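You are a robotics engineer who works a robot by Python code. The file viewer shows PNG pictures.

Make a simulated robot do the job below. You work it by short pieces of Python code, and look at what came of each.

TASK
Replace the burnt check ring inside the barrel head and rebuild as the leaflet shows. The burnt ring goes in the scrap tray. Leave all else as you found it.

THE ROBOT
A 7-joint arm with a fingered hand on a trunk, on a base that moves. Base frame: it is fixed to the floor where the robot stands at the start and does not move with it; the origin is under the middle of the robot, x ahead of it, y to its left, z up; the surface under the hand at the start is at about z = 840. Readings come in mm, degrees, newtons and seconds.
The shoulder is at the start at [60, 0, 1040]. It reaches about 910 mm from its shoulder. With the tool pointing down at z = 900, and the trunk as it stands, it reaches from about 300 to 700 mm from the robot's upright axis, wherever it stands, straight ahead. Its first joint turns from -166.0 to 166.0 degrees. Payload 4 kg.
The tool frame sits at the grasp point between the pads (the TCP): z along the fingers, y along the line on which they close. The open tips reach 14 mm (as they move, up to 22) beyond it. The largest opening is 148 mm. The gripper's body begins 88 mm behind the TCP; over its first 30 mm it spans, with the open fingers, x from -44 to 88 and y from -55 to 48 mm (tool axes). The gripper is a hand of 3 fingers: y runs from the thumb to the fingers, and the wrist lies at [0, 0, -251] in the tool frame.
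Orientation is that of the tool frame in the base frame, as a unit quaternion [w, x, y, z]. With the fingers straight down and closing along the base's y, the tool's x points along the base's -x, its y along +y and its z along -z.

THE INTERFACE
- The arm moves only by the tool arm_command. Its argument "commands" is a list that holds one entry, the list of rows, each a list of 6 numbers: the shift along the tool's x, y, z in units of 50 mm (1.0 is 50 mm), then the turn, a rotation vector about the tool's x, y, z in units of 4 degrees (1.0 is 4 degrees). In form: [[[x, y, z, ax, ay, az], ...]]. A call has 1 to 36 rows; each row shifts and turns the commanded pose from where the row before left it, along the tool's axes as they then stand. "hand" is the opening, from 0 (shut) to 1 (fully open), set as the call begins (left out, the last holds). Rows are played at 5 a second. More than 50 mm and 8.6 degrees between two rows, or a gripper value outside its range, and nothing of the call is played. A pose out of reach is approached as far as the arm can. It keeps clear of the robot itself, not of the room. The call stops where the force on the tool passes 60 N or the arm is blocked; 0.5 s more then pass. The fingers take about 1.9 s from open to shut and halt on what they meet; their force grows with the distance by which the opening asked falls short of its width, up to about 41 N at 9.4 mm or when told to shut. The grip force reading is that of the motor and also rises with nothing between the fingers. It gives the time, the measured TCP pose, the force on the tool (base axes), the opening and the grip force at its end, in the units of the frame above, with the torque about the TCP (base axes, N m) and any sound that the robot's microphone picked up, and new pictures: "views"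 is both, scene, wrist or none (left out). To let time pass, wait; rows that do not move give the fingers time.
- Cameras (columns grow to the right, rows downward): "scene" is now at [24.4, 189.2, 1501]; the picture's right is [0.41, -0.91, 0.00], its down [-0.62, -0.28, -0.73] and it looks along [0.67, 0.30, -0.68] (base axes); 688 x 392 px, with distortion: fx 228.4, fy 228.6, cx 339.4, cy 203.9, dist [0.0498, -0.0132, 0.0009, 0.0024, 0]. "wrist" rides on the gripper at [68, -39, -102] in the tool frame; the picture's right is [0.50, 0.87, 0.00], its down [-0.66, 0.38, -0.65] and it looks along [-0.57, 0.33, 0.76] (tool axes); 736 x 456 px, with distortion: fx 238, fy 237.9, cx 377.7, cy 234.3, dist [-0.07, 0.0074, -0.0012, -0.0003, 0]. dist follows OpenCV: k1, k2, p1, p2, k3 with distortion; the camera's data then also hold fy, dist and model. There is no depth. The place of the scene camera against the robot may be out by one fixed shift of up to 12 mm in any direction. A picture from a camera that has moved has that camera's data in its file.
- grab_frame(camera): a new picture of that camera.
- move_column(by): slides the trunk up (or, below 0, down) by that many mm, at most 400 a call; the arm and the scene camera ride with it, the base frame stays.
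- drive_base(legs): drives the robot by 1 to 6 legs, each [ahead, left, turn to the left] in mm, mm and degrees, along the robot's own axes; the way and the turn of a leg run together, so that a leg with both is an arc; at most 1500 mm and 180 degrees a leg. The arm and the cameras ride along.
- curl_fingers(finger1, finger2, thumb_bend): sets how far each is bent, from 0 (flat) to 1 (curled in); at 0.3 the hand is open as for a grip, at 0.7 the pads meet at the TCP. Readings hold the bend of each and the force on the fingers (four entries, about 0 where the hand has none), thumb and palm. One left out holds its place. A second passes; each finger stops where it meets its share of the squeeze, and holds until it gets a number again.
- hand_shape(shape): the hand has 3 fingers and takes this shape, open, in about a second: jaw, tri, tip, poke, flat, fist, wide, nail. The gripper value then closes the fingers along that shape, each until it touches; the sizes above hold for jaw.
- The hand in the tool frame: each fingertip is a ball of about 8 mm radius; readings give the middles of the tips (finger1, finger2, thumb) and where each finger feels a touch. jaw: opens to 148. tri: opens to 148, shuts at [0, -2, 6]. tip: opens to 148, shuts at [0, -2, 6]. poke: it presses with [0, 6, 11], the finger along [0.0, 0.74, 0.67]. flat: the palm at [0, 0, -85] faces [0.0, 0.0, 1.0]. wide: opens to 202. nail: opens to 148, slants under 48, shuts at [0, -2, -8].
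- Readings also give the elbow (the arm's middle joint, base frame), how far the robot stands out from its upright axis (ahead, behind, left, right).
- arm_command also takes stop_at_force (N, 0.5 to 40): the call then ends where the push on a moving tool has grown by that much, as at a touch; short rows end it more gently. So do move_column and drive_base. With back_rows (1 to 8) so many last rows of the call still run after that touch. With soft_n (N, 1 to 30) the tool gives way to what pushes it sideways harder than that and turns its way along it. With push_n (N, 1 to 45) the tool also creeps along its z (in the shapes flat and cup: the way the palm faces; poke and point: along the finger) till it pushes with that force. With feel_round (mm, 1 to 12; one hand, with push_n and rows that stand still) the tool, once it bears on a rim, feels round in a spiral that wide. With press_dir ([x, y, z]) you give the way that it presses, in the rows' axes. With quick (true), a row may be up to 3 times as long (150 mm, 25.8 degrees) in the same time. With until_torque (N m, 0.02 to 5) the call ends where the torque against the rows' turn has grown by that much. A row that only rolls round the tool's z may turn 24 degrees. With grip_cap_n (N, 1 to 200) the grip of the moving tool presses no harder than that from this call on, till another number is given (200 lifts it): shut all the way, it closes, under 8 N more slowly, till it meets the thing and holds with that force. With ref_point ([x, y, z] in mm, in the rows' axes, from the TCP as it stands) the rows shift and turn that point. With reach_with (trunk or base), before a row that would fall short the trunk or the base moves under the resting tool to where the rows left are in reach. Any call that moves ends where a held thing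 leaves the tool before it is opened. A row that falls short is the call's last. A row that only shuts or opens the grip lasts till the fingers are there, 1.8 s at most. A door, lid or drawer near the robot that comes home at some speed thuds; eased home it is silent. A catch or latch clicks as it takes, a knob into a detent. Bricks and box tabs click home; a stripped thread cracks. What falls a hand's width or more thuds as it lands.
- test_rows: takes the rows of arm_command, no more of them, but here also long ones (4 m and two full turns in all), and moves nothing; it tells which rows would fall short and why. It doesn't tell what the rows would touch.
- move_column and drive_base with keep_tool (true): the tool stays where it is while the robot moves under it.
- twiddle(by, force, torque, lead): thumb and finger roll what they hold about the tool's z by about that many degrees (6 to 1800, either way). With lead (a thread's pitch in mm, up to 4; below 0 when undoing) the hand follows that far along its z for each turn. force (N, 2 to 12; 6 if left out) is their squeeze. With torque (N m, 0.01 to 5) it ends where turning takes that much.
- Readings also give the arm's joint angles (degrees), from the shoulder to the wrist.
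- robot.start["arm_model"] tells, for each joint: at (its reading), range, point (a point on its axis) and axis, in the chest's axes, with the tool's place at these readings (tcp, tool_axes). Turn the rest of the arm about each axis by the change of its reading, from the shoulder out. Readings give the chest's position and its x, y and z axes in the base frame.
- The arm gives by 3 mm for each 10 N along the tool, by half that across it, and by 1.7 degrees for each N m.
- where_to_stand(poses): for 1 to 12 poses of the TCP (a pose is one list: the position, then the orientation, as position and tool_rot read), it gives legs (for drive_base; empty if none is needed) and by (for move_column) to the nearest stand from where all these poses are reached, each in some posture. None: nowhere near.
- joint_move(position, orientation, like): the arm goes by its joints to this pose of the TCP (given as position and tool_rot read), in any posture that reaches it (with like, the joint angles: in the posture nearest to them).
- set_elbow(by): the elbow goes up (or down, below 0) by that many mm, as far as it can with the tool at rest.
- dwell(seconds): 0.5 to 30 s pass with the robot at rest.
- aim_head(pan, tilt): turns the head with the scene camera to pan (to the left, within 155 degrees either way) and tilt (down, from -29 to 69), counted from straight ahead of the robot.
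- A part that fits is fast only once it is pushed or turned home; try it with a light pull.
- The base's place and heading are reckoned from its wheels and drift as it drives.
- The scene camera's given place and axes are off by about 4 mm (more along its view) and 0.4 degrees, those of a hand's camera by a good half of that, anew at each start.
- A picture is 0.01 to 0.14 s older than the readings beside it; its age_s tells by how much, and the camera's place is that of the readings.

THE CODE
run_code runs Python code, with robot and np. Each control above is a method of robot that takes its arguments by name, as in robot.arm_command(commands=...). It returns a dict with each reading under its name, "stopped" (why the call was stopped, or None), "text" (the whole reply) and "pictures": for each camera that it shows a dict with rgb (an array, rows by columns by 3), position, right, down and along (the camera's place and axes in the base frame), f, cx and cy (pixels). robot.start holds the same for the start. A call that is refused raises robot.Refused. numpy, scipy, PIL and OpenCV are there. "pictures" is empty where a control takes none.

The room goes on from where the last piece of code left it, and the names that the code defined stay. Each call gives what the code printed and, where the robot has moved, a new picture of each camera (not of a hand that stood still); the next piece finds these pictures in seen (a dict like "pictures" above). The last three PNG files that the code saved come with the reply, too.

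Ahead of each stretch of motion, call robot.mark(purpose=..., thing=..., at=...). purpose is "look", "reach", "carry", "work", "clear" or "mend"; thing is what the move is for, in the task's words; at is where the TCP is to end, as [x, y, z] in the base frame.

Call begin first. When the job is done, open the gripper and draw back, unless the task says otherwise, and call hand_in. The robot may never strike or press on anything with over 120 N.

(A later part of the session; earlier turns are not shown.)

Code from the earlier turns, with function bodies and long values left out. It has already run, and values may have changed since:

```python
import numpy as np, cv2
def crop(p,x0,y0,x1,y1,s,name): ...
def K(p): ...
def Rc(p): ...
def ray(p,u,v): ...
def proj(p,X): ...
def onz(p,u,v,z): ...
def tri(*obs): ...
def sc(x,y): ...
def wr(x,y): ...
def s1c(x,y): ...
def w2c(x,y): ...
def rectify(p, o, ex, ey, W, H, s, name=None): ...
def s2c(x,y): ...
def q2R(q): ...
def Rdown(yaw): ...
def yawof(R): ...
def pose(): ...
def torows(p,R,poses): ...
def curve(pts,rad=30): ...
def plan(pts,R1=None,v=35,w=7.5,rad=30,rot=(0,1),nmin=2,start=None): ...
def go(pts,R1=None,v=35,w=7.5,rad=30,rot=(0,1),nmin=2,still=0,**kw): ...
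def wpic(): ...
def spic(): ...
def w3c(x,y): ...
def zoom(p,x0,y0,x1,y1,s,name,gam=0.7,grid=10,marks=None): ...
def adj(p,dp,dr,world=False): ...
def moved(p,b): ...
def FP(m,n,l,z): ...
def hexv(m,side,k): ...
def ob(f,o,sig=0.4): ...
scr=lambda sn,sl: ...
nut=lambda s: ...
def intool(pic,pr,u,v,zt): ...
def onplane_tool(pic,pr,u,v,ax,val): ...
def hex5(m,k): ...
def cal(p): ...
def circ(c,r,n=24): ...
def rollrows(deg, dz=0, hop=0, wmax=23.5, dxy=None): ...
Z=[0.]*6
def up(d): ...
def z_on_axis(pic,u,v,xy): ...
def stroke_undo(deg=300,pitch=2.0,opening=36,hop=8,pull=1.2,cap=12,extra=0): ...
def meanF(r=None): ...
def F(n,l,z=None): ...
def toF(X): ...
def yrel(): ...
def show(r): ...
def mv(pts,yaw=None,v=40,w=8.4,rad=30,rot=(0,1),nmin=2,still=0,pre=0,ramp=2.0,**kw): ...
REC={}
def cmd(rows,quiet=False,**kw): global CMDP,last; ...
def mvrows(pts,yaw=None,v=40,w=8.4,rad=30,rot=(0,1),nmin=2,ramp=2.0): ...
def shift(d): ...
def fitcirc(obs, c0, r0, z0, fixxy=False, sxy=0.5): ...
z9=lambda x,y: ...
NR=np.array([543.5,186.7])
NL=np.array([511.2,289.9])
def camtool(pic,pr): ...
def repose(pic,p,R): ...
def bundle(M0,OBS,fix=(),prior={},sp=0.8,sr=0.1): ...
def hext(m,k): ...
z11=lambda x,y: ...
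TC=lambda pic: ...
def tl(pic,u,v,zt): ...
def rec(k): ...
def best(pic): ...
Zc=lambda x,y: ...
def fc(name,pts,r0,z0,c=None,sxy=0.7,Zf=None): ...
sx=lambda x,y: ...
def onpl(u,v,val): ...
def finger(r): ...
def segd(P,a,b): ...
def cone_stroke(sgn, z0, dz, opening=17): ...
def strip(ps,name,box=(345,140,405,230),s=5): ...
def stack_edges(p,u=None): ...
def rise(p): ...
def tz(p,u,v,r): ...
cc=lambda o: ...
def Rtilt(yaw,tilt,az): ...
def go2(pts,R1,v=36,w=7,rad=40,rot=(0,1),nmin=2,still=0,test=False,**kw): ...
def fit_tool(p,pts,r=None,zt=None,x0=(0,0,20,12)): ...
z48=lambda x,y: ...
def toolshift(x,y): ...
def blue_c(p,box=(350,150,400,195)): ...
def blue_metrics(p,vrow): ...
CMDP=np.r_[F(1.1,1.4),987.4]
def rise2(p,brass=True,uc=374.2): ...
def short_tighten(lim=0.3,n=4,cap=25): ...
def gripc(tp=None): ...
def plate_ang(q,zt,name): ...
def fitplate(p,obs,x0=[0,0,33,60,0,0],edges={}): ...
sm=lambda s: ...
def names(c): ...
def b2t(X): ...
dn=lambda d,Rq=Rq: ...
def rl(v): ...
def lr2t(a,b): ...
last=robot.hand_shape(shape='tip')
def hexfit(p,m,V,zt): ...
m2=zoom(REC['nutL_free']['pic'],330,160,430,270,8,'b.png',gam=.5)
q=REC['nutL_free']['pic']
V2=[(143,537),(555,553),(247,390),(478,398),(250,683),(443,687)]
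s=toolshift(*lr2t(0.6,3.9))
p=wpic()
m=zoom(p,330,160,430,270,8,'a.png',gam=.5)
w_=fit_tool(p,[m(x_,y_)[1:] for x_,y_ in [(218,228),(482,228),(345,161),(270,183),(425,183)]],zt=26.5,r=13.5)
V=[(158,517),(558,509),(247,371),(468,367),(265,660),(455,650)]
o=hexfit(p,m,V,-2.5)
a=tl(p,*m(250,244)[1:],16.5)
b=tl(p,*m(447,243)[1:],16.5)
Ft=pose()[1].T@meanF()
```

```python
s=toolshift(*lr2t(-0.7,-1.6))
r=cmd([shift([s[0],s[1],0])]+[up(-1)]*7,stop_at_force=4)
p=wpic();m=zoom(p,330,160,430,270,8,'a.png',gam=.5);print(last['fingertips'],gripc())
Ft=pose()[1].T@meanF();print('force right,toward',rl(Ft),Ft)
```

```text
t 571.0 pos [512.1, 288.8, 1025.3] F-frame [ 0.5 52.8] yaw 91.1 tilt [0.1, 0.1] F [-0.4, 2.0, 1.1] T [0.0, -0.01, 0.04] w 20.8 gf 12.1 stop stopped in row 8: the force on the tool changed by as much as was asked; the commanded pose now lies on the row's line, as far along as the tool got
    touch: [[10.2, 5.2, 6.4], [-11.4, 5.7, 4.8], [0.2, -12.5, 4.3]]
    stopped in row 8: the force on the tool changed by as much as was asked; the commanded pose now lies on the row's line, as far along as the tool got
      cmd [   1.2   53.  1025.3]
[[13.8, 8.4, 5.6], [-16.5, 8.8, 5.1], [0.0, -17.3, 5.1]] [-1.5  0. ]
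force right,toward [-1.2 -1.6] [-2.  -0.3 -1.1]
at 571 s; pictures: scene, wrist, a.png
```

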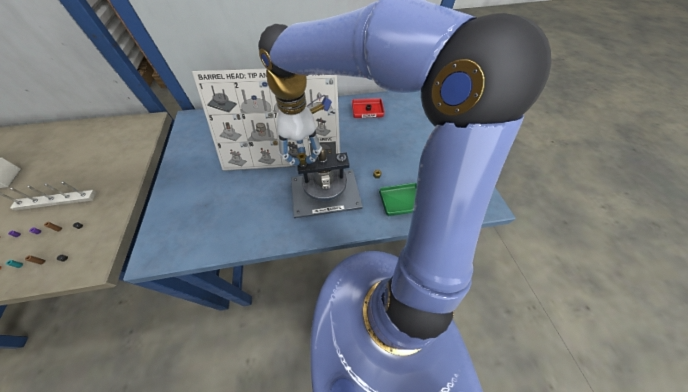

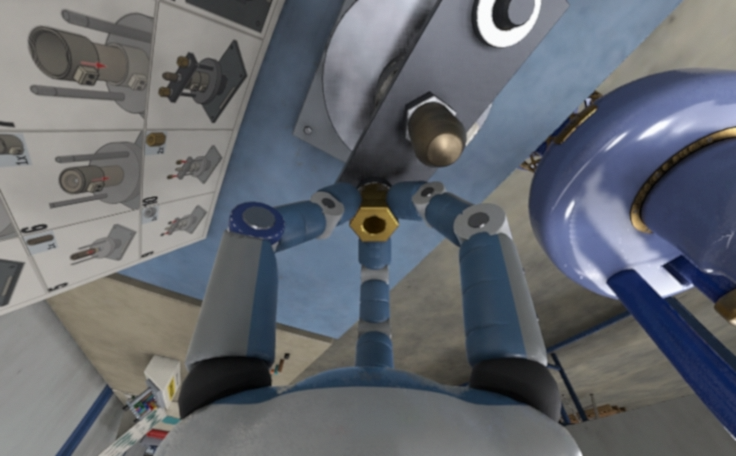

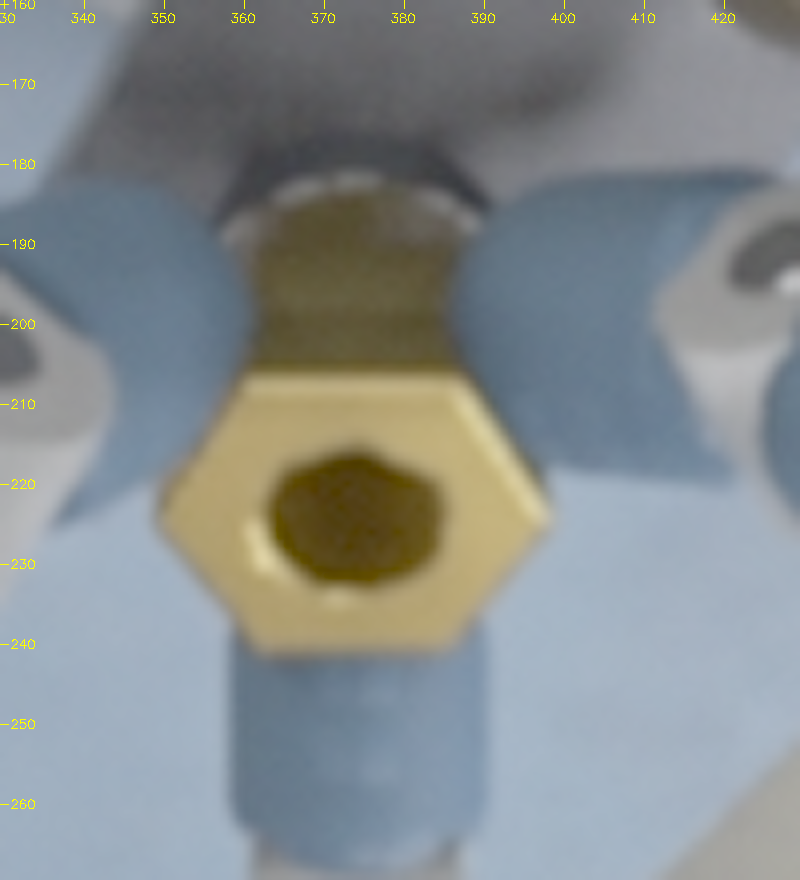

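```python
robot.mark(purpose='work',thing='left nut (screw on)',at=[float(v) for v in np.r_[CMDP[:2],1018.5]])
s=toolshift(*lr2t(-0.4,-0.5))
r=cmd([shift([s[0],s[1],-1.0])]+rollrows(-300,dz=-1.25,wmax=20)+[Z,Z],until_torque=0.15)
print(last['text'])
p=wpic();m=zoom(p,330,160,430,270,8,'a.png',gam=.5)
```

```text
t 575.0 pos [511.5, 289.2, 1022.7] F-frame [ 0.  53.3] yaw -209.4 tilt [-0.1, 0.5] F [-1.15, 2.45, 2.96] T [0.03, -0.04, -0.01] w 20.9 gf 12.4 stop None
    touch: [[10.0, 4.8, 5.7], [-10.6, 5.6, 5.3], [-0.4, -11.9, 5.0]]
      cmd [   1.3   53.6 1023. ]
time_s: 575.0
position: [511.5, 289.2, 1022.7]
tool_rot: [-0.004, 0.994, -0.105, -0.001]
wrist_force: [-0.5, 2.0, 2.6]
mean force: [-1.15, 2.45, 2.96]
torque: [0.03, -0.04, -0.01]
width: 20.9
gripper_force: 12.4
shape: tip
bend: [0.66, 0.65, 0.64]
finger forces: [10.5, 12.2, 0.1, 0.0, 11.6, 0.0]
fingertips: [[13.9, 7.8, 4.8], [-16.2, 8.0, 4.8], [0.0, -17.3, 5.1]]
touch: [[10.0, 4.8, 5.7], [-10.6, 5.6, 5.3], [-0.4, -11.9, 5.0]]
joint angles: [-19.6, 13.9, 3.8, 98.2, -0.5, 67.8, 143.4]
elbow: [279.9, 78.5, 1361.6]
joints allow a turn about the tool's z of: [30.0, -360.0]
trunk travel left (down, up): [-479.0, 111.0]
robot x, y, heading: [129.9, -15.8, 17.9]
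stands out: [565.0, 342.0, 326.0, 292.0]
chest position: [129.3, -10.0, 1043.4]
chest axes: [[0.9519, 0.3063, 0.0001], [-0.3063, 0.9519, -0.0004], [-0.0002, 0.0003, 1.0]]
head pan, tilt: [-10.0, 58.0]
at 575 s; pictures: scene, wrist, a.png
```

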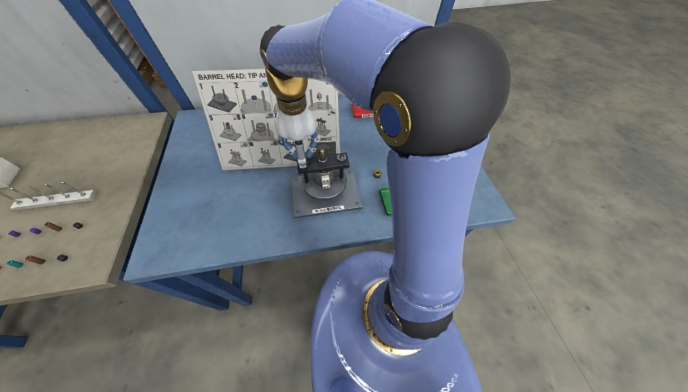

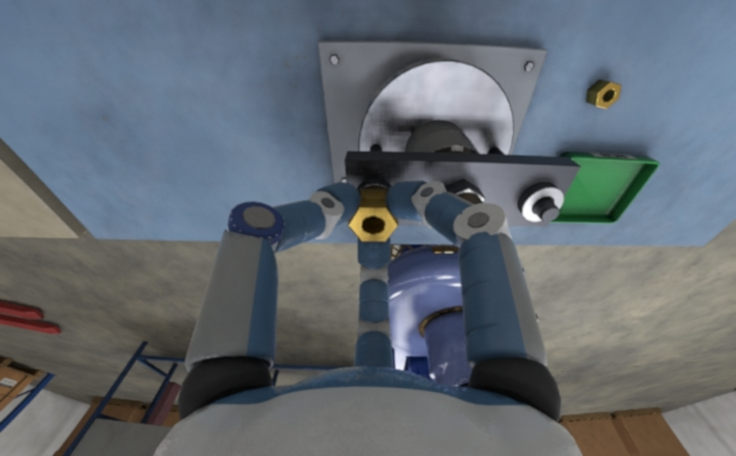

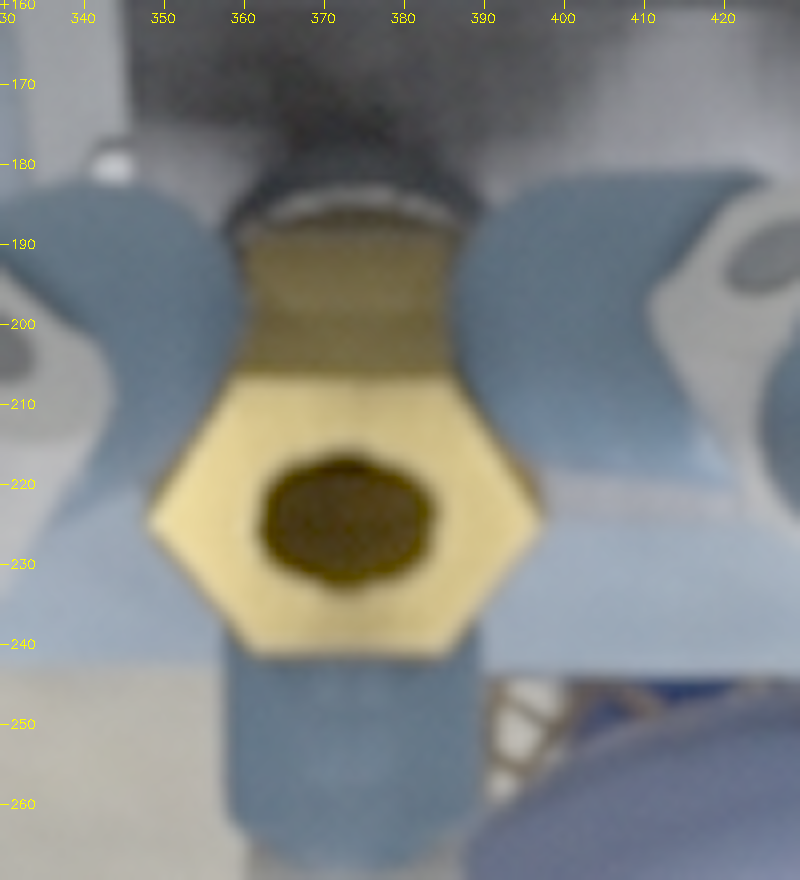

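```python
r=cmd([shift([-0.4,0.9,1.2]),up(1.2),Z,Z,Z])
```

```text
t 576.1 pos [511.4, 289.6, 1023.1] F-frame [ 0.  53.7] yaw -209.2 tilt [-0.1, 0.4] F [1.3, -0.91, -1.87] T [0.0, -0.04, 0.03] w 21.1 gf 12.2 stop None
    touch: [[9.9, 6.8, 6.2], [-10.1, 6.1, 5.1], [-0.7, -12.9, 4.1]]
      cmd [   1.2   54.6 1025.4]
at 576 s; pictures: scene, wrist
```

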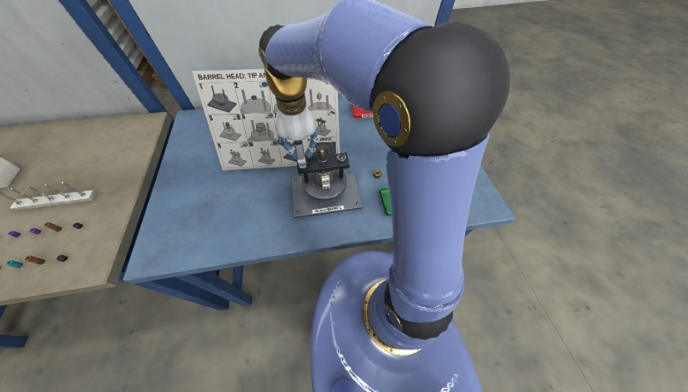

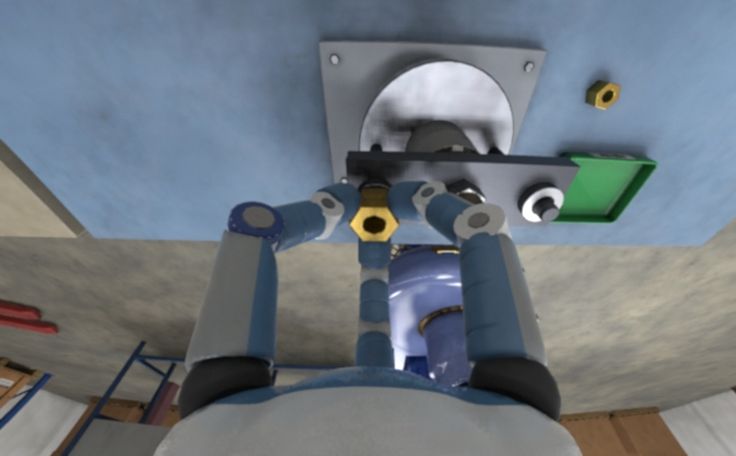

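```python
def stroke_do(xy,zg,back=300,turn=300,lim=0.1,cap=12,hop=9,y0=None):
    dz=zg-CMDP[2]
    if y0 is not None: back=y0-yrel()
    cmd([Z,up(hop*.6)]+rollrows(back,dz=dz-hop*.6,hop=hop*.6,dxy=np.array(xy)-CMDP[:2]),hand=36/148)
    cmd([Z],hand=0,grip_cap_n=cap)
    assert 18<last['width']<24.5
    cmd(rollrows(-turn,dz=-1.5*turn/360-0.3,wmax=21)+[Z,Z],until_torque=lim)
    print('   grip',gripc(),last['joint angles'])
XYL=F(0.9,54.0)
stroke_do(XYL,1023.6,y0=90.7)
if not last['stopped']: stroke_do(XYL,1022.3,y0=90.5)
p=wpic();m=zoom(p,330,160,430,270,8,'a.png',gam=.5)
```

```text
t 580.8 pos [512.0, 288.0, 1021.7] F-frame [ 0.1 52. ] yaw 90.9 tilt [0.0, -0.0] F [0.8, 0.5, -0.3] T [0.02, 0.01, -0.02] w 36.2 gf 0.1 stop None
      cmd [   0.7   53.5 1023.1]
t 582.1 pos [511.2, 288.5, 1022.0] F-frame [-0.5 52.7] yaw 90.7 tilt [-0.2, -0.0] F [-0.16, 0.0, 0.25] T [0.01, -0.02, 0.0] w 21.7 gf 11.9 stop None
    touch: [[9.9, 5.2, 6.1], [-11.2, 5.7, 4.9], [0.0, -12.2, 5.4]]
      cmd [   0.4   53.3 1022.8]
t 585.9 pos [512.0, 290.3, 1021.1] F-frame [ 0.8 54.2] yaw -209.2 tilt [-0.2, 0.0] F [-0.38, -0.79, -0.15] T [-0.01, 0.0, 0.04] w 20.8 gf 11.7 stop None
    touch: [[9.0, 5.9, 5.5], [-10.3, 6.3, 6.1], [-0.3, -12.7, 5.7]]
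      cmd [   0.5   53.5 1021.2]
   grip [-1.2 -0.5] [-21.1, 14.2, 2.3, 98.2, -0.3, 67.8, 143.1]
t 590.6 pos [511.8, 290.5, 1024.9] F-frame [ 0.7 54.5] yaw 90.7 tilt [-0.3, -0.1] F [0.6, -0.4, 0.8] T [0.02, -0.02, 0.0] w 35.1 gf 0.1 stop None
      cmd [   0.8   54.1 1022.9]
t 591.9 pos [512.1, 290.1, 1023.6] F-frame [ 0.8 54. ] yaw 90.7 tilt [-0.3, -0.1] F [-0.17, -0.11, 0.23] T [0.01, 0.0, 0.04] w 20.0 gf 8.3 stop None
    touch: [[11.2, 6.6, 5.6], [-10.0, 6.1, 4.6], [0.4, -10.9, 6.1]]
      cmd [   0.8   54.1 1023.1]
t 595.6 pos [511.1, 289.3, 1019.9] F-frame [-0.3 53.5] yaw -209.8 tilt [-0.4, 0.2] F [-3.06, -1.01, 0.93] T [-0.01, 0.0, 0.02] w 19.5 gf 12.5 stop None
    touch: [[10.8, 5.9, 5.9], [-11.3, 6.4, 6.1], [0.2, -10.9, 6.4]]
      cmd [   0.8   54.1 1021.6]
   grip [-0.   0.6] [-22.5, 14.2, 0.6, 98.0, 0.3, 68.0, 143.2]
at 596 s; pictures: scene, wrist, a.png
```

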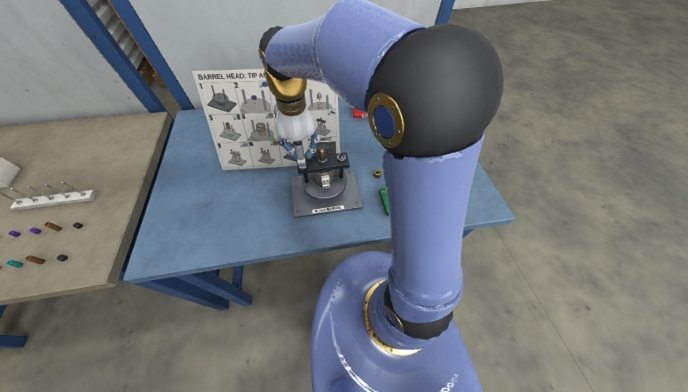

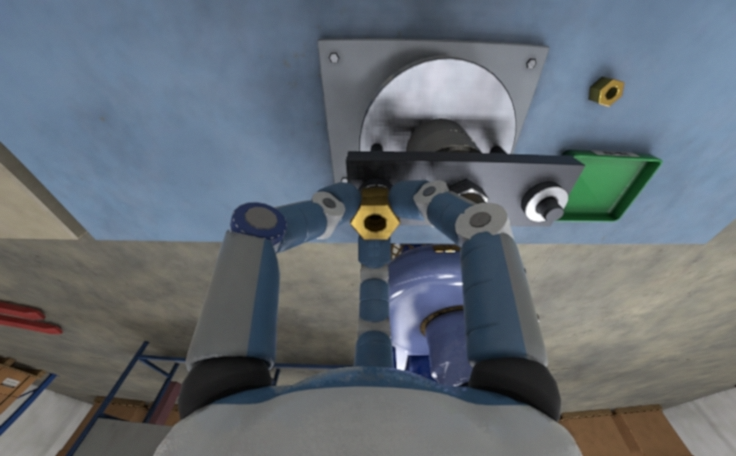

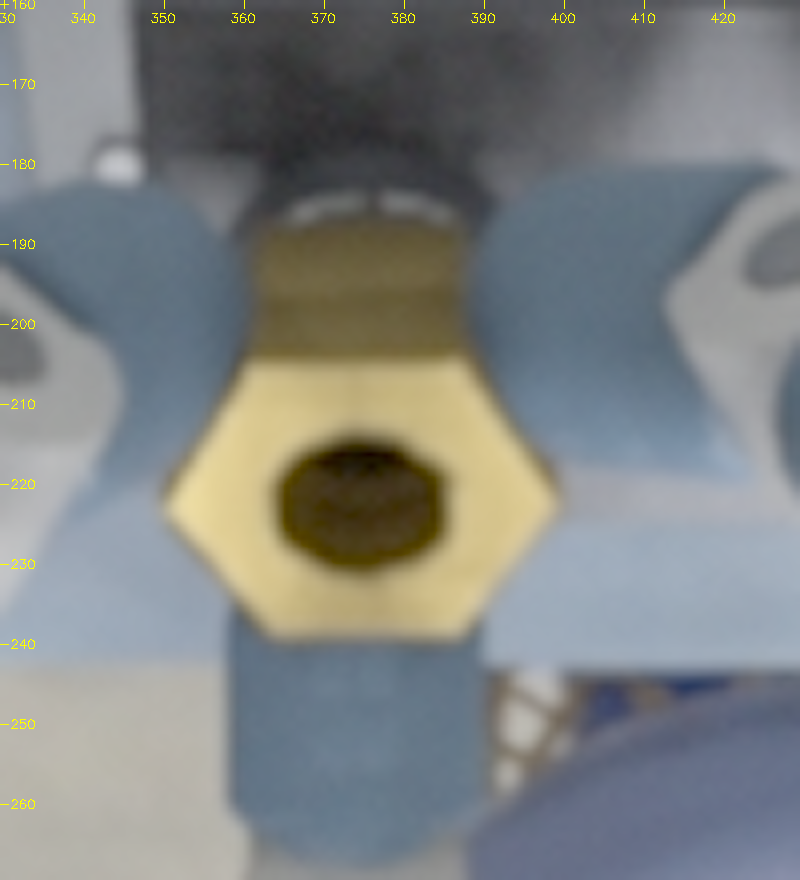

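```python
def swing_back(xy,zg,y0,cap=12,hop=9):
    dz=zg-CMDP[2];back=y0-yrel()
    cmd([Z,up(hop*.6)]+rollrows(back,dz=dz-hop*.6,hop=hop*.6,dxy=np.array(xy)-CMDP[:2]),hand=36/148,quiet=True)
    cmd([Z,Z],hand=0,grip_cap_n=cap)
    assert 17<last['width']<24.5
pL3=p
swing_back(F(0.3,53.7),1019.8,90.4,cap=18)
r=cmd(rollrows(-300,dz=-1.4,wmax=12)+[Z],until_torque=0.1)
print(last['fingertips'],last['text'][-300:])
p=wpic();m=zoom(p,330,160,430,270,8,'a.png',gam=.5)
```

```text
t 601.9 pos [511.9, 290.5, 1018.7] F-frame [ 0.8 54.4] yaw 90.8 tilt [-0.4, 0.0] F [-0.01, -0.21, 0.14] T [0.01, -0.01, 0.01] w 21.0 gf 14.2 stop None
    touch: [[11.6, 6.1, 4.6], [-12.1, 6.0, 4.7], [-0.4, -10.5, 5.3]]
      cmd [   0.5   53.9 1019.6]
t 606.3 pos [512.0, 290.7, 1018.0] F-frame [ 0.9 54.6] yaw -111.1 tilt [-0.0, -0.6] F [-2.7, 0.7, 1.1] T [-0.25, -0.09, -0.02] w 19.7 gf 18.3 stop stopped in row 20: the torque grew by the amount asked; the commanded pose is now the measured one
    touch: [[9.9, 6.9, 4.4], [-12.5, 5.6, 6.5], [-0.5, -10.8, 4.9]]
    stopped in row 20: the torque grew by the amount asked; the commanded pose is now the measured one
      cmd [   0.5   53.9 1018.2]
[[13.7, 8.8, 4.6], [-15.9, 8.0, 5.5], [-0.2, -15.8, 4.8]] 
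stands out: [508.0, 342.0, 326.0, 292.0]
chest position: [130.2, -11.7, 1044.0]
chest axes: [[0.9519, 0.3063, 0.0002], [-0.3063, 0.9519, -0.0002], [-0.0003, 0.0002, 1.0]]
head pan, tilt: [-10.0, 58.0]
stopped in row 20: the torque grew by the amount asked; the commanded pose is now the measured one
at 606 s; pictures: scene, wrist, a.png
```

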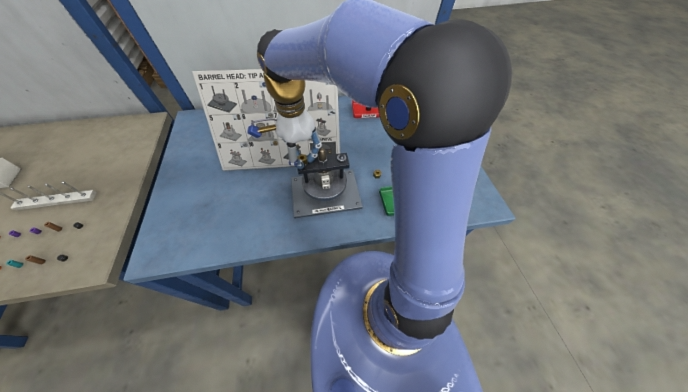

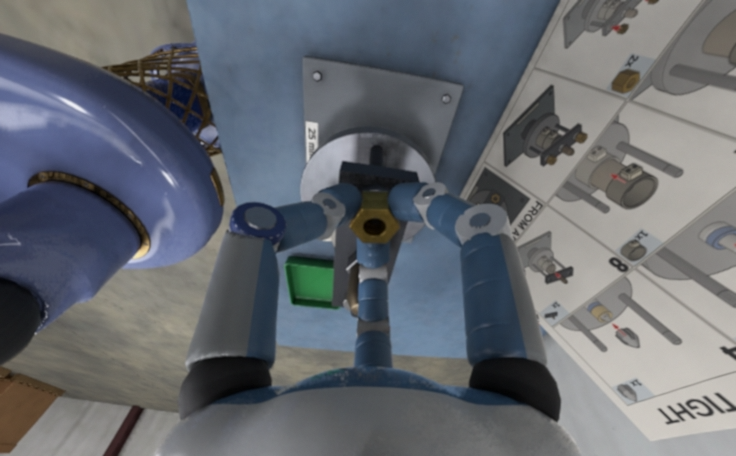

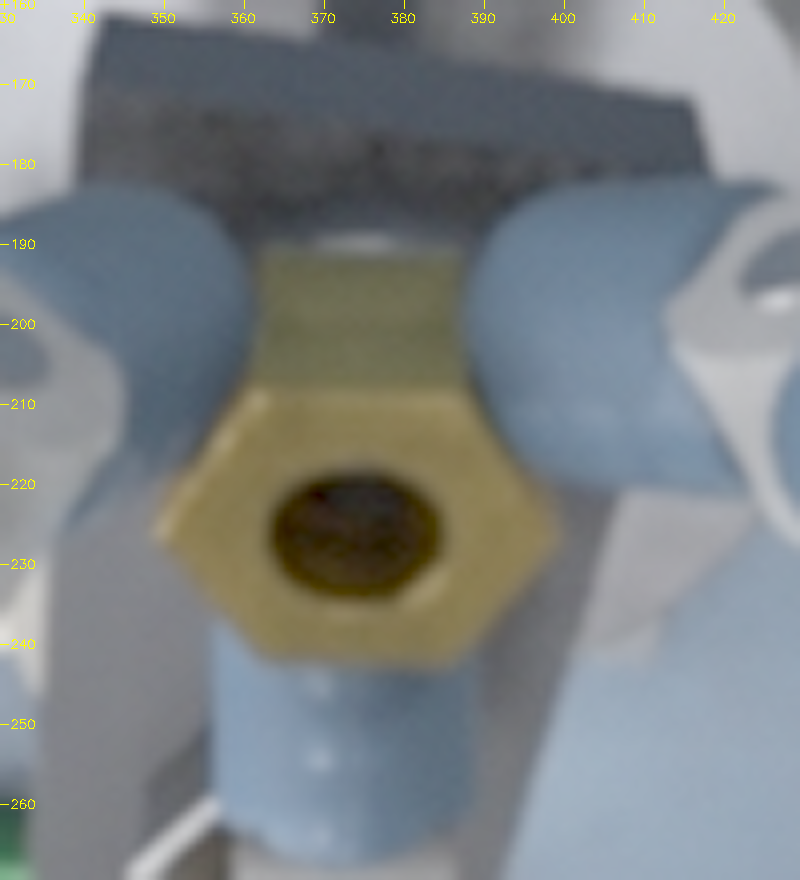

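```python
LYAW=yrel()
robot.mark(purpose='clear',thing='left nut',at=[float(v) for v in np.r_[NL,1065]])
r=cmd([up(1),up(4),up(9)],hand=26.5/148)
robot.mark(purpose='reach',thing='right nut',at=[float(v) for v in F(45.7,-190.5,856)])
c=toF(CMDP)
r=mv([F(c[0],c[1],1075),F(25,-110,1075),F(45.7,-190.5,985),F(45.7,-190.5,886)],yaw=-37,v=36,rad=22,rot=(0.08,0.85),still=1,hand=38/148)
p=wpic();m=zoom(p,320,140,440,250,7,'a.png');print(last['fingertips'],last['joint angles'])
s_=spic();ms=zoom(s_,280,120,370,220,9,'b.png')
```

```text
t 608.0 pos [513.0, 288.7, 1031.7] F-frame [ 1.3 52.4] yaw -111.1 tilt [-0.3, -0.2] F [-0.6, 0.2, 0.4] T [0.04, 0.02, -0.01] w 28.7 gf 0.1 stop None
      cmd [   0.7   53.6 1032. ]
t 611.3 pos [628.4, 68.7, 884.6] F-frame [  46. -192.] yaw -37.1 tilt [-0.2, 0.2] F [-0.4, 0.7, 0.2] T [-0.01, -0.03, -0.02] w 37.9 gf 0.0 stop None
      cmd [  45.8 -190.9  885.6]
[[23.7, 13.8, 6.3], [-23.1, 14.5, 5.8], [0.3, -26.9, 5.8]] [16.8, 27.0, 8.6, 106.0, -4.9, 47.7, -58.2]
at 611 s; pictures: scene, wrist, a.png, b.png
```

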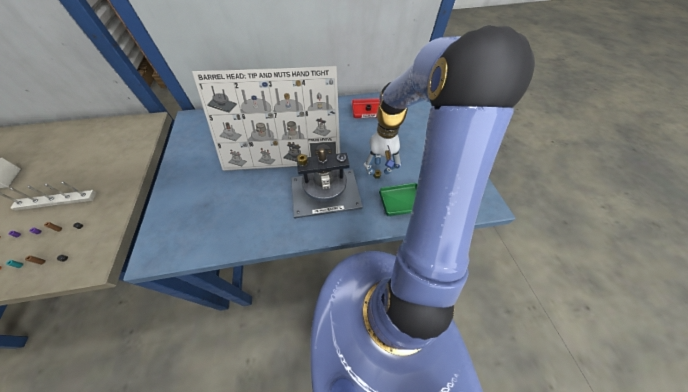

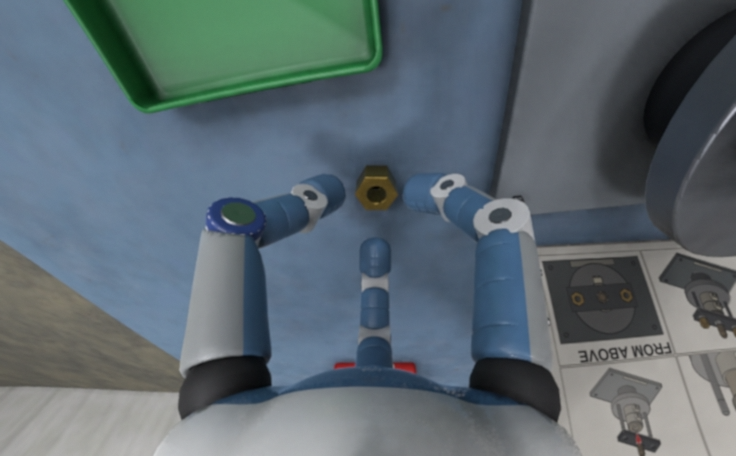

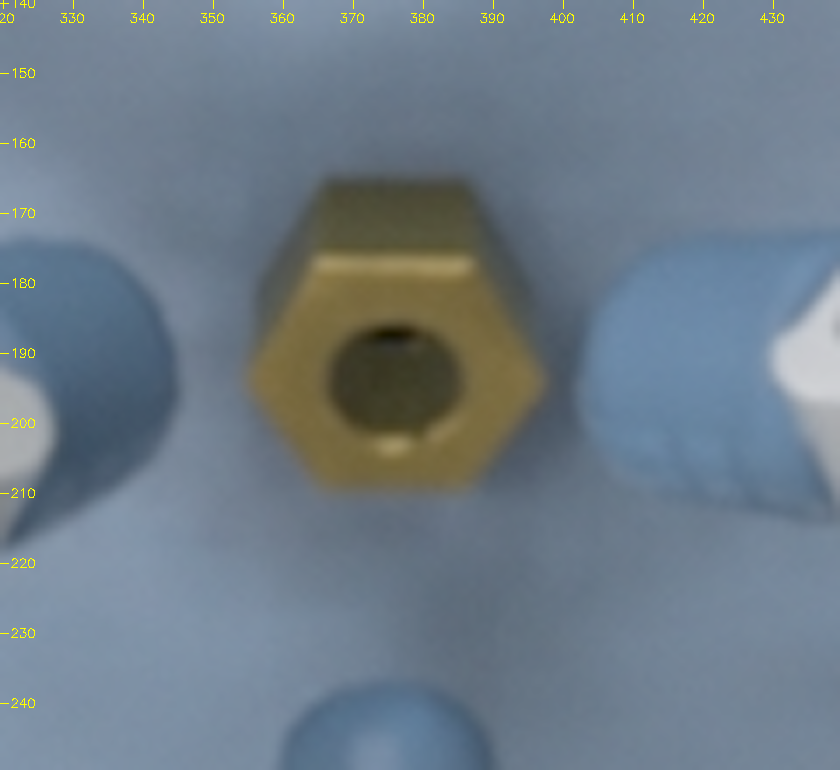

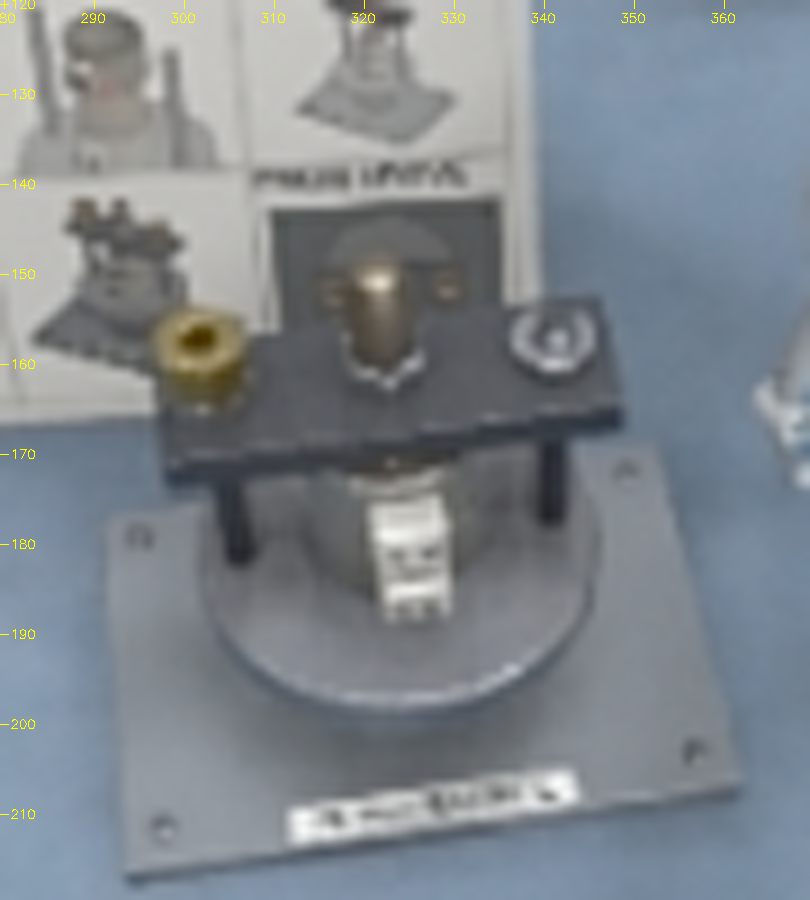

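```python
c_,r_h,a_h=hexfit(p,m,[(246,380),(549,383),(314,256),(473,258),(322,491),(470,490)],885.1-858.5);print(rl(c_),r_h*.866,a_h)
a=tl(p,*m(324,178)[1:],45.1);b=tl(p,*m(470,180)[1:],45.1);e_=rl((a+b)/2);print(e_,np.linalg.norm(a-b))
off=np.array([rl(c_)[0],(rl(c_)[1]+e_[1]-12)/2]);print(off);assert np.linalg.norm(off)<4
t=CMDP[:2]+toolshift(*lr2t(*off))
r=mv([np.r_[t,870],np.r_[t,857]],yaw=-37.1-a_h,v=12,rad=5,quiet=True)
r=cmd([Z,Z],hand=0,grip_cap_n=12)
print(gripc(),last['fingertips']);rec('nutR_grip2')
assert 18<last['width']<26
robot.mark(purpose='carry',thing='right nut',at=[float(v) for v in np.r_[NR,1025]])
c=toF(CMDP)
r=cmd([up(3),up(8)],quiet=True)
r=mv([F(c[0],c[1],1000),F(12,-90,1062),F(0.6,-54.1,1062),F(0.6,-54.1,1035)],yaw=83,v=28,rad=20,rot=(0.03,0.85),still=1)
p=wpic();m=zoom(p,330,150,430,260,8,'a.png',gam=.5);print(last['fingertips'],gripc(),last['joint angles'])
```

```text
[0.3 2. ] 12.085585428059364 0.06450773275897308
[ 0.4 12.9] 13.888679428680023
[0.3 1.5]
t 613.7 pos [627.4, 71.0, 855.5] F-frame [  45.8 -189.5] yaw -37.2 tilt [0.4, -0.2] F [0.05, 0.02, 0.43] T [0.04, 0.0, -0.02] w 20.5 gf 9.2 stop None
    touch: [[10.3, 5.9, 5.6], [-9.9, 5.8, 6.3], [-0.3, -11.3, 5.8]]
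      cmd [  45.  -190.   856.3]
[ 0.2 -0.7] [[15.3, 8.2, 5.9], [-15.0, 8.0, 6.4], [-0.5, -18.2, 6.2]]
t 618.8 pos [541.6, 187.0, 1035.4] F-frame [ -1.6 -53.2] yaw 83.1 tilt [-0.3, -0.0] F [-0.7, -0.4, -0.6] T [0.0, 0.01, 0.0] w 20.6 gf 8.4 stop None
    touch: [[11.0, 5.8, 6.2], [-10.3, 4.9, 6.0], [0.0, -12.3, 5.5]]
      cmd [   0.   -53.9 1035.1]
[[14.8, 8.4, 4.9], [-15.0, 8.0, 6.4], [-0.5, -18.2, 6.2]] [ 0.  -0.8] [23.3, 10.0, 36.1, 103.3, -6.1, 68.9, -158.0]
at 619 s; pictures: scene, wrist, a.png
```

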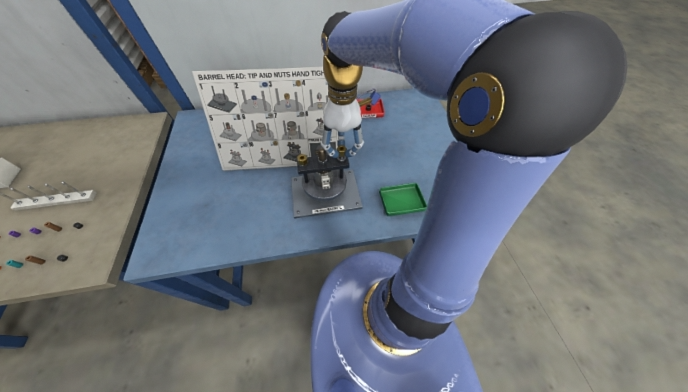

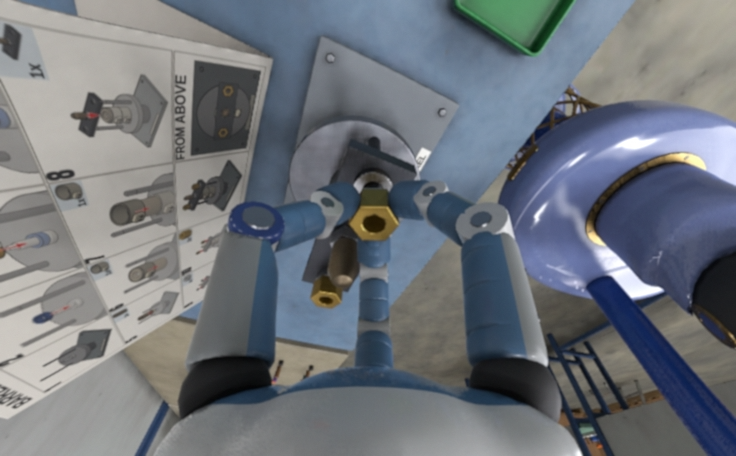

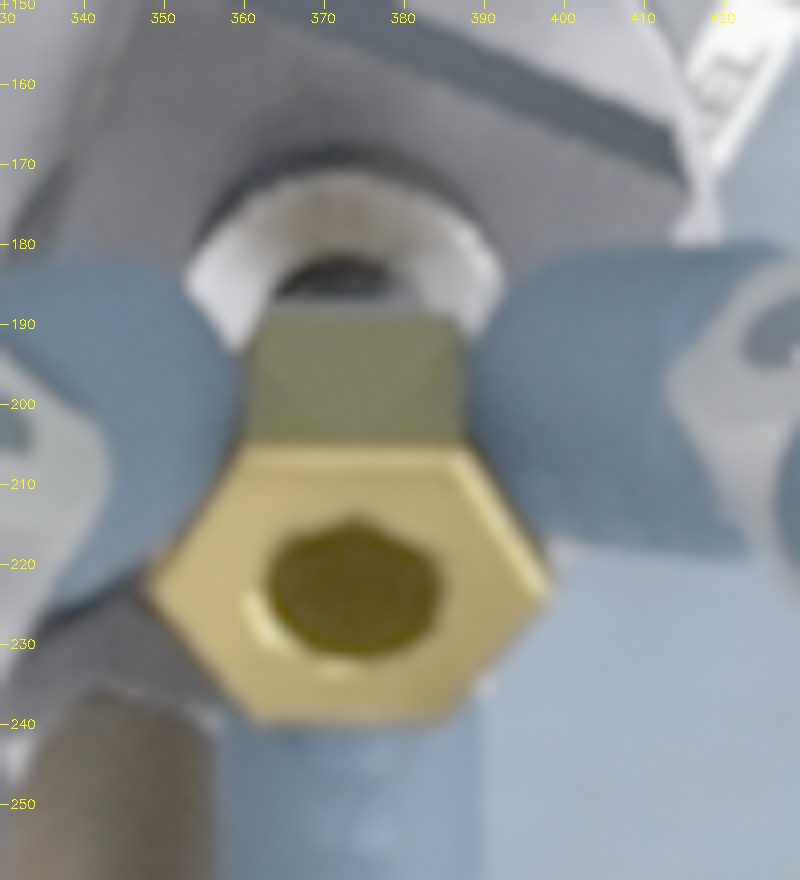

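```python
V=[(145,590),(552,594),(243,444),(468,446),(255,727),(445,727)]
for zt in (-3.5,-2.5):
    o=hexfit(p,m,V,zt);print('nut top',zt,rl(o[0]),round(o[1]*.866,2),round(o[2],1))
a=tl(p,*m(262,312)[1:],16.2);b=tl(p,*m(447,314)[1:],16.2);print('nut bottom edge',rl((a+b)/2),np.linalg.norm(a-b))
w_=fit_tool(p,[m(x_,y_)[1:] for x_,y_ in [(185,283),(505,280),(345,168),(240,203),(450,205)]],zt=33,r=13.5);print('washer',w_,rl(w_[0]))
print('hole near edge',rl(tl(p,*m(342,257)[1:],33)))
print('stud by NR',rl((np.r_[NR,1009]-best(p)['position'])@pose()[1]+TC(p)['position']) if False else rl((np.r_[F(0.6,-54.1),1009]-(pose()[0]+CMDP)/2)@pose()[1]))
```

```text
nut top -3.5 [-1.   1.6] 12.01 1.0
nut top -2.5 [-1.   0.8] 12.13 1.0
nut bottom edge [-0.9 11.7] 13.29819121822061
washer (array([ 0.1, -2.3, 33. , 13.5]), 0.08) [-1.9  1.2]
hole near edge [-2.1  7.1]
stud by NR [-1.2  1.1]
at 619 s; pictures: none, as the robot has not moved
```

```python
s=toolshift(*lr2t(-0.6,0.3))
r=cmd([shift([s[0],s[1],-2]),up(-2)]+[up(-1)]*9,stop_at_force=4,hand=0,grip_cap_n=12)
p=wpic();m=zoom(p,330,160,430,270,8,'a.png',gam=.5);print(last['fingertips'],gripc())
Ft=pose()[1].T@meanF();print('force right,toward',rl(Ft),Ft)
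```

```text
t 621.3 pos [543.5, 185.2, 1023.9] F-frame [ -0.4 -55.5] yaw 83.1 tilt [-0.2, 0.1] F [0.0, 0.2, 0.7] T [0.01, -0.02, 0.0] w 20.1 gf 8.4 stop None
    touch: [[10.5, 5.5, 6.7], [-11.0, 4.6, 5.7], [-0.5, -12.4, 6.4]]
      cmd [   0.4  -54.3 1022.6]
[[14.8, 7.7, 5.4], [-15.0, 8.0, 6.4], [-0.5, -18.2, 6.2]] [-0.2 -0.9]
force right,toward [-0.1 -0.2] [-0.2 -0.  -0.7]
at 621 s; pictures: scene, wrist, a.png
```

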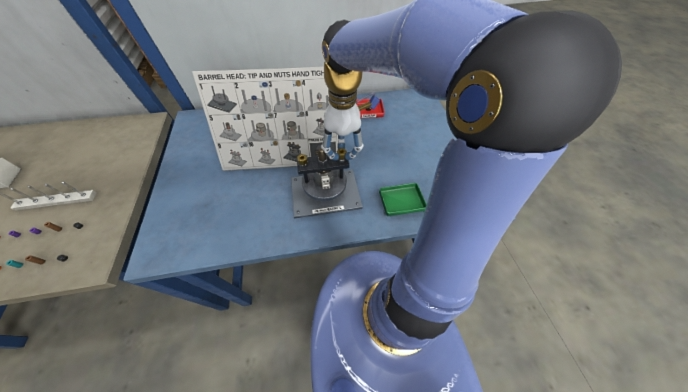

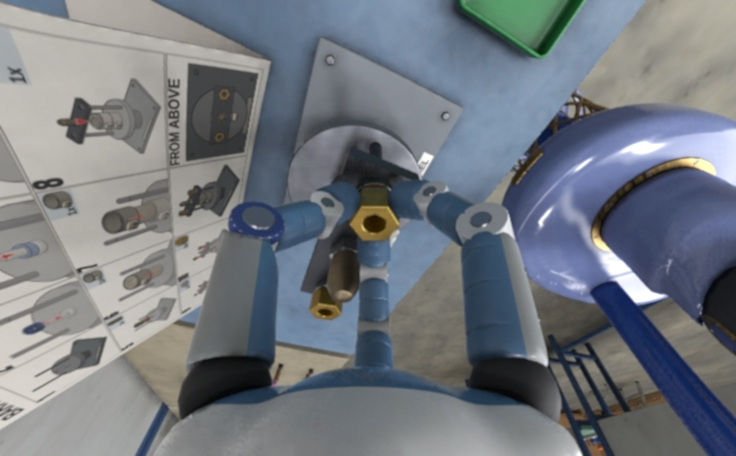

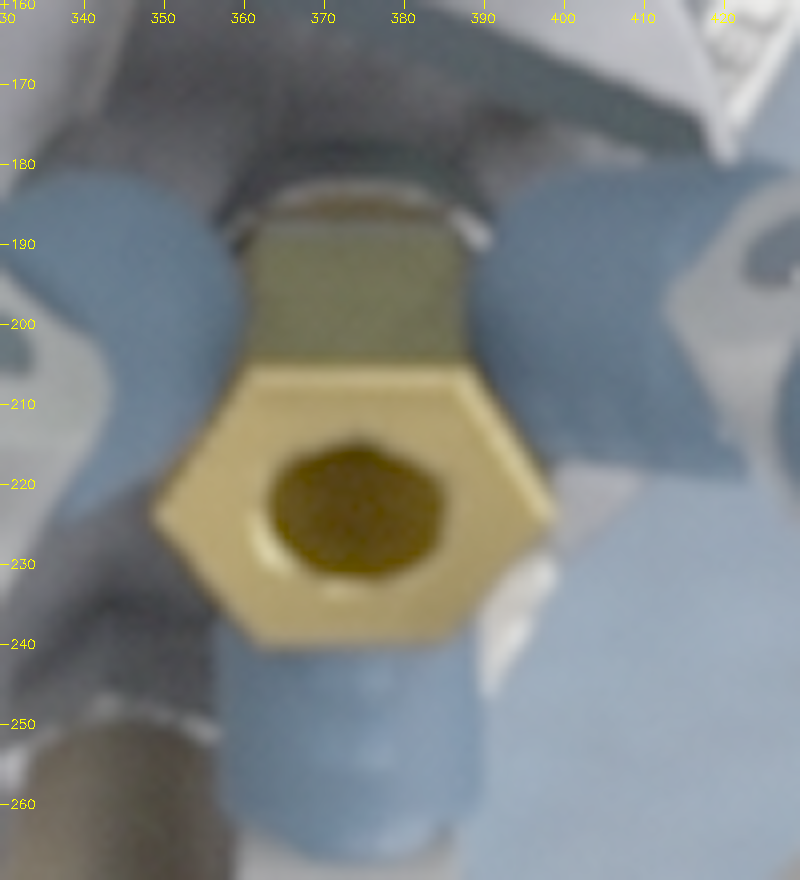

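```python
robot.mark(purpose='work',thing='right nut (screw on)',at=[float(v) for v in np.r_[CMDP[:2],1021]])
r=cmd([up(-0.7)]+rollrows(-300,dz=-1.2,wmax=20)+[Z,Z],until_torque=0.15)
print(last['joint angles'],gripc())
if not last['stopped']:
    r=cmd([up(1.5),up(1.5),Z,Z,Z])
p=wpic();m=zoom(p,330,160,430,270,8,'a.png',gam=.5)
```

```text
t 625.4 pos [543.5, 186.2, 1022.3] F-frame [ -0.1 -54.5] yaw -217.0 tilt [-0.2, 0.2] F [-0.95, -2.37, 3.25] T [0.0, 0.04, 0.03] w 21.0 gf 12.1 stop None
    touch: [[10.6, 6.8, 4.6], [-11.7, 4.8, 5.6], [-0.8, -12.2, 4.8]]
      cmd [   0.4  -54.3 1020.7]
[-5.6, 9.1, 3.6, 104.7, -0.3, 66.4, 136.8] [0.2 0.4]
t 626.5 pos [543.7, 186.3, 1022.8] F-frame [  0.1 -54.5] yaw -216.9 tilt [-0.3, 0.2] F [-2.39, -0.65, -1.59] T [-0.01, 0.0, -0.01] w 20.9 gf 12.1 stop None
    touch: [[9.8, 6.1, 4.4], [-11.9, 3.9, 5.2], [0.6, -11.9, 4.9]]
      cmd [   0.4  -54.3 1023.7]
at 627 s; pictures: scene, wrist, a.png
```

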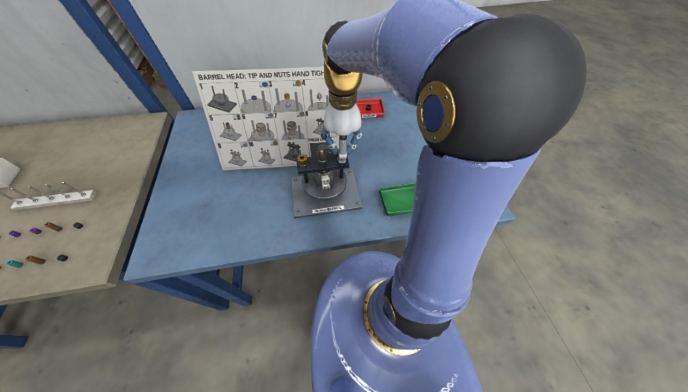

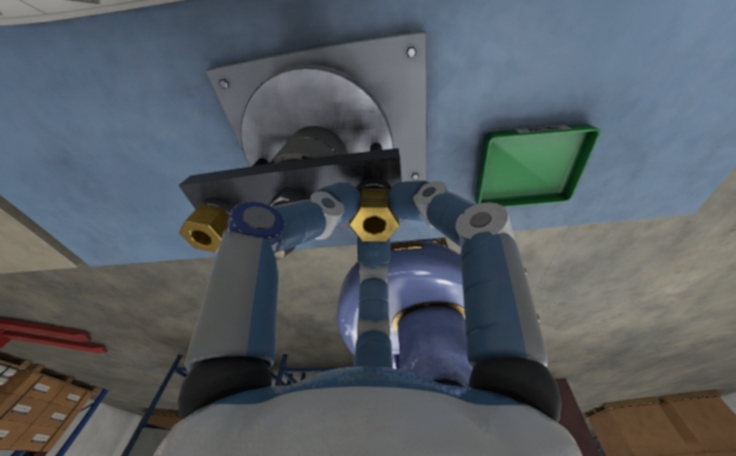

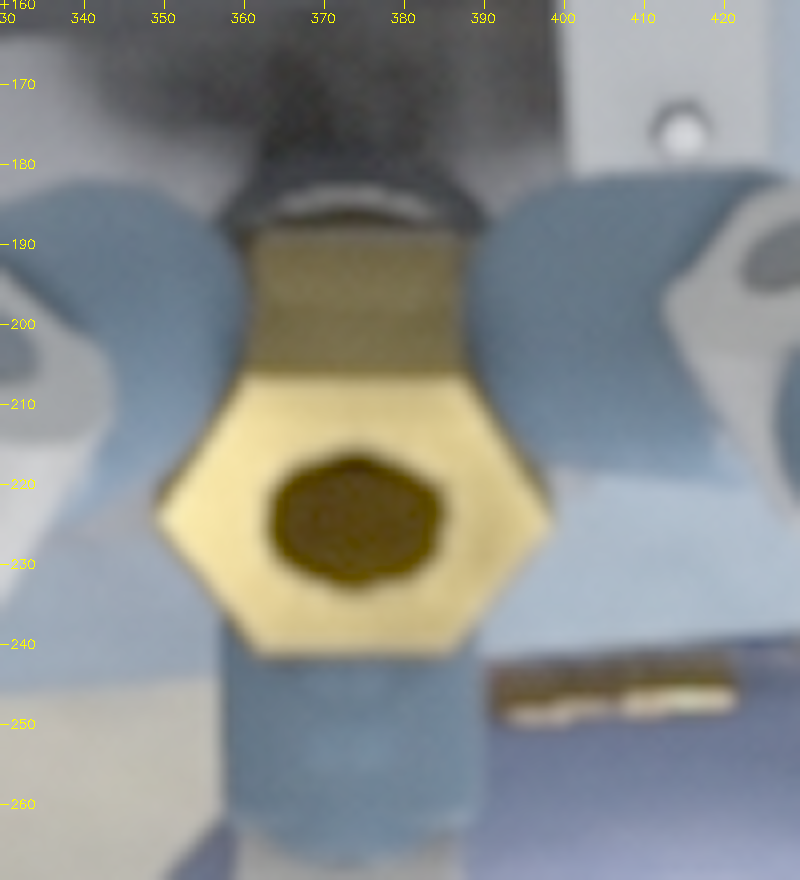

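```python
XYR=F(-0.1,-54.5)
stroke_do(XYR,1023.6,y0=83)
if not last['stopped']: stroke_do(XYR,1023.0,y0=83)
p=wpic();m=zoom(p,330,160,430,270,8,'a.png',gam=.5)
```

```text
t 631.2 pos [544.8, 187.9, 1023.8] F-frame [  1.7 -53.3] yaw 83.3 tilt [-0.4, -0.1] F [0.1, 0.3, -0.3] T [0.0, 0.01, -0.03] w 37.4 gf 0.1 stop None
      cmd [   0.3  -54.2 1023.7]
t 632.7 pos [545.0, 187.8, 1023.4] F-frame [  1.8 -53.5] yaw 83.3 tilt [-0.4, -0.1] F [-0.31, 0.0, 0.3] T [-0.03, 0.02, -0.02] w 22.0 gf 8.4 stop None
    touch: [[10.9, 6.9, 4.6], [-10.1, 6.4, 6.3], [-0.1, -11.4, 5.1]]
      cmd [   0.7  -54.  1023.6]
t 636.5 pos [543.6, 186.5, 1022.1] F-frame [  0.1 -54.3] yaw -216.8 tilt [-0.2, 0.2] F [-0.69, 0.8, 0.0] T [0.05, 0.01, 0.04] w 22.4 gf 8.2 stop None
    touch: [[10.6, 5.9, 5.5], [-9.6, 6.1, 5.1], [0.9, -12.1, 4.9]]
      cmd [   0.6  -54.1 1022.1]
   grip [ 0.4 -0.6] [-6.9, 9.1, 2.0, 104.8, 0.0, 66.3, 136.2]
t 641.2 pos [545.1, 186.8, 1024.0] F-frame [  1.6 -54.4] yaw 83.0 tilt [-0.2, 0.1] F [0.1, 0.5, -0.2] T [0.0, 0.0, 0.01] w 37.7 gf 0.1 stop None
      cmd [   0.3  -54.5 1023.3]
t 642.5 pos [545.1, 186.8, 1023.6] F-frame [  1.6 -54.4] yaw 82.8 tilt [-0.2, 0.1] F [-0.16, 0.04, 0.15] T [0.0, 0.01, 0.01] w 21.6 gf 11.8 stop None
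    touch: [[10.4, 6.2, 5.1], [-10.9, 6.3, 6.5], [0.0, -12.0, 5.3]]
      cmd [   0.7  -54.5 1023.3]
t 646.2 pos [544.1, 186.3, 1021.5] F-frame [  0.5 -54.6] yaw -217.2 tilt [-0.3, 0.2] F [-1.11, -0.31, -0.03] T [0.02, 0.01, 0.02] w 21.8 gf 11.8 stop None
    touch: [[9.6, 6.0, 5.7], [-10.8, 5.2, 5.0], [-0.1, -11.4, 5.0]]
      cmd [   0.6  -54.5 1021.7]
   grip [-0.4 -0.1] [-7.3, 9.2, 1.5, 104.8, 0.1, 66.2, 136.4]
at 646 s; pictures: scene, wrist, a.png
```

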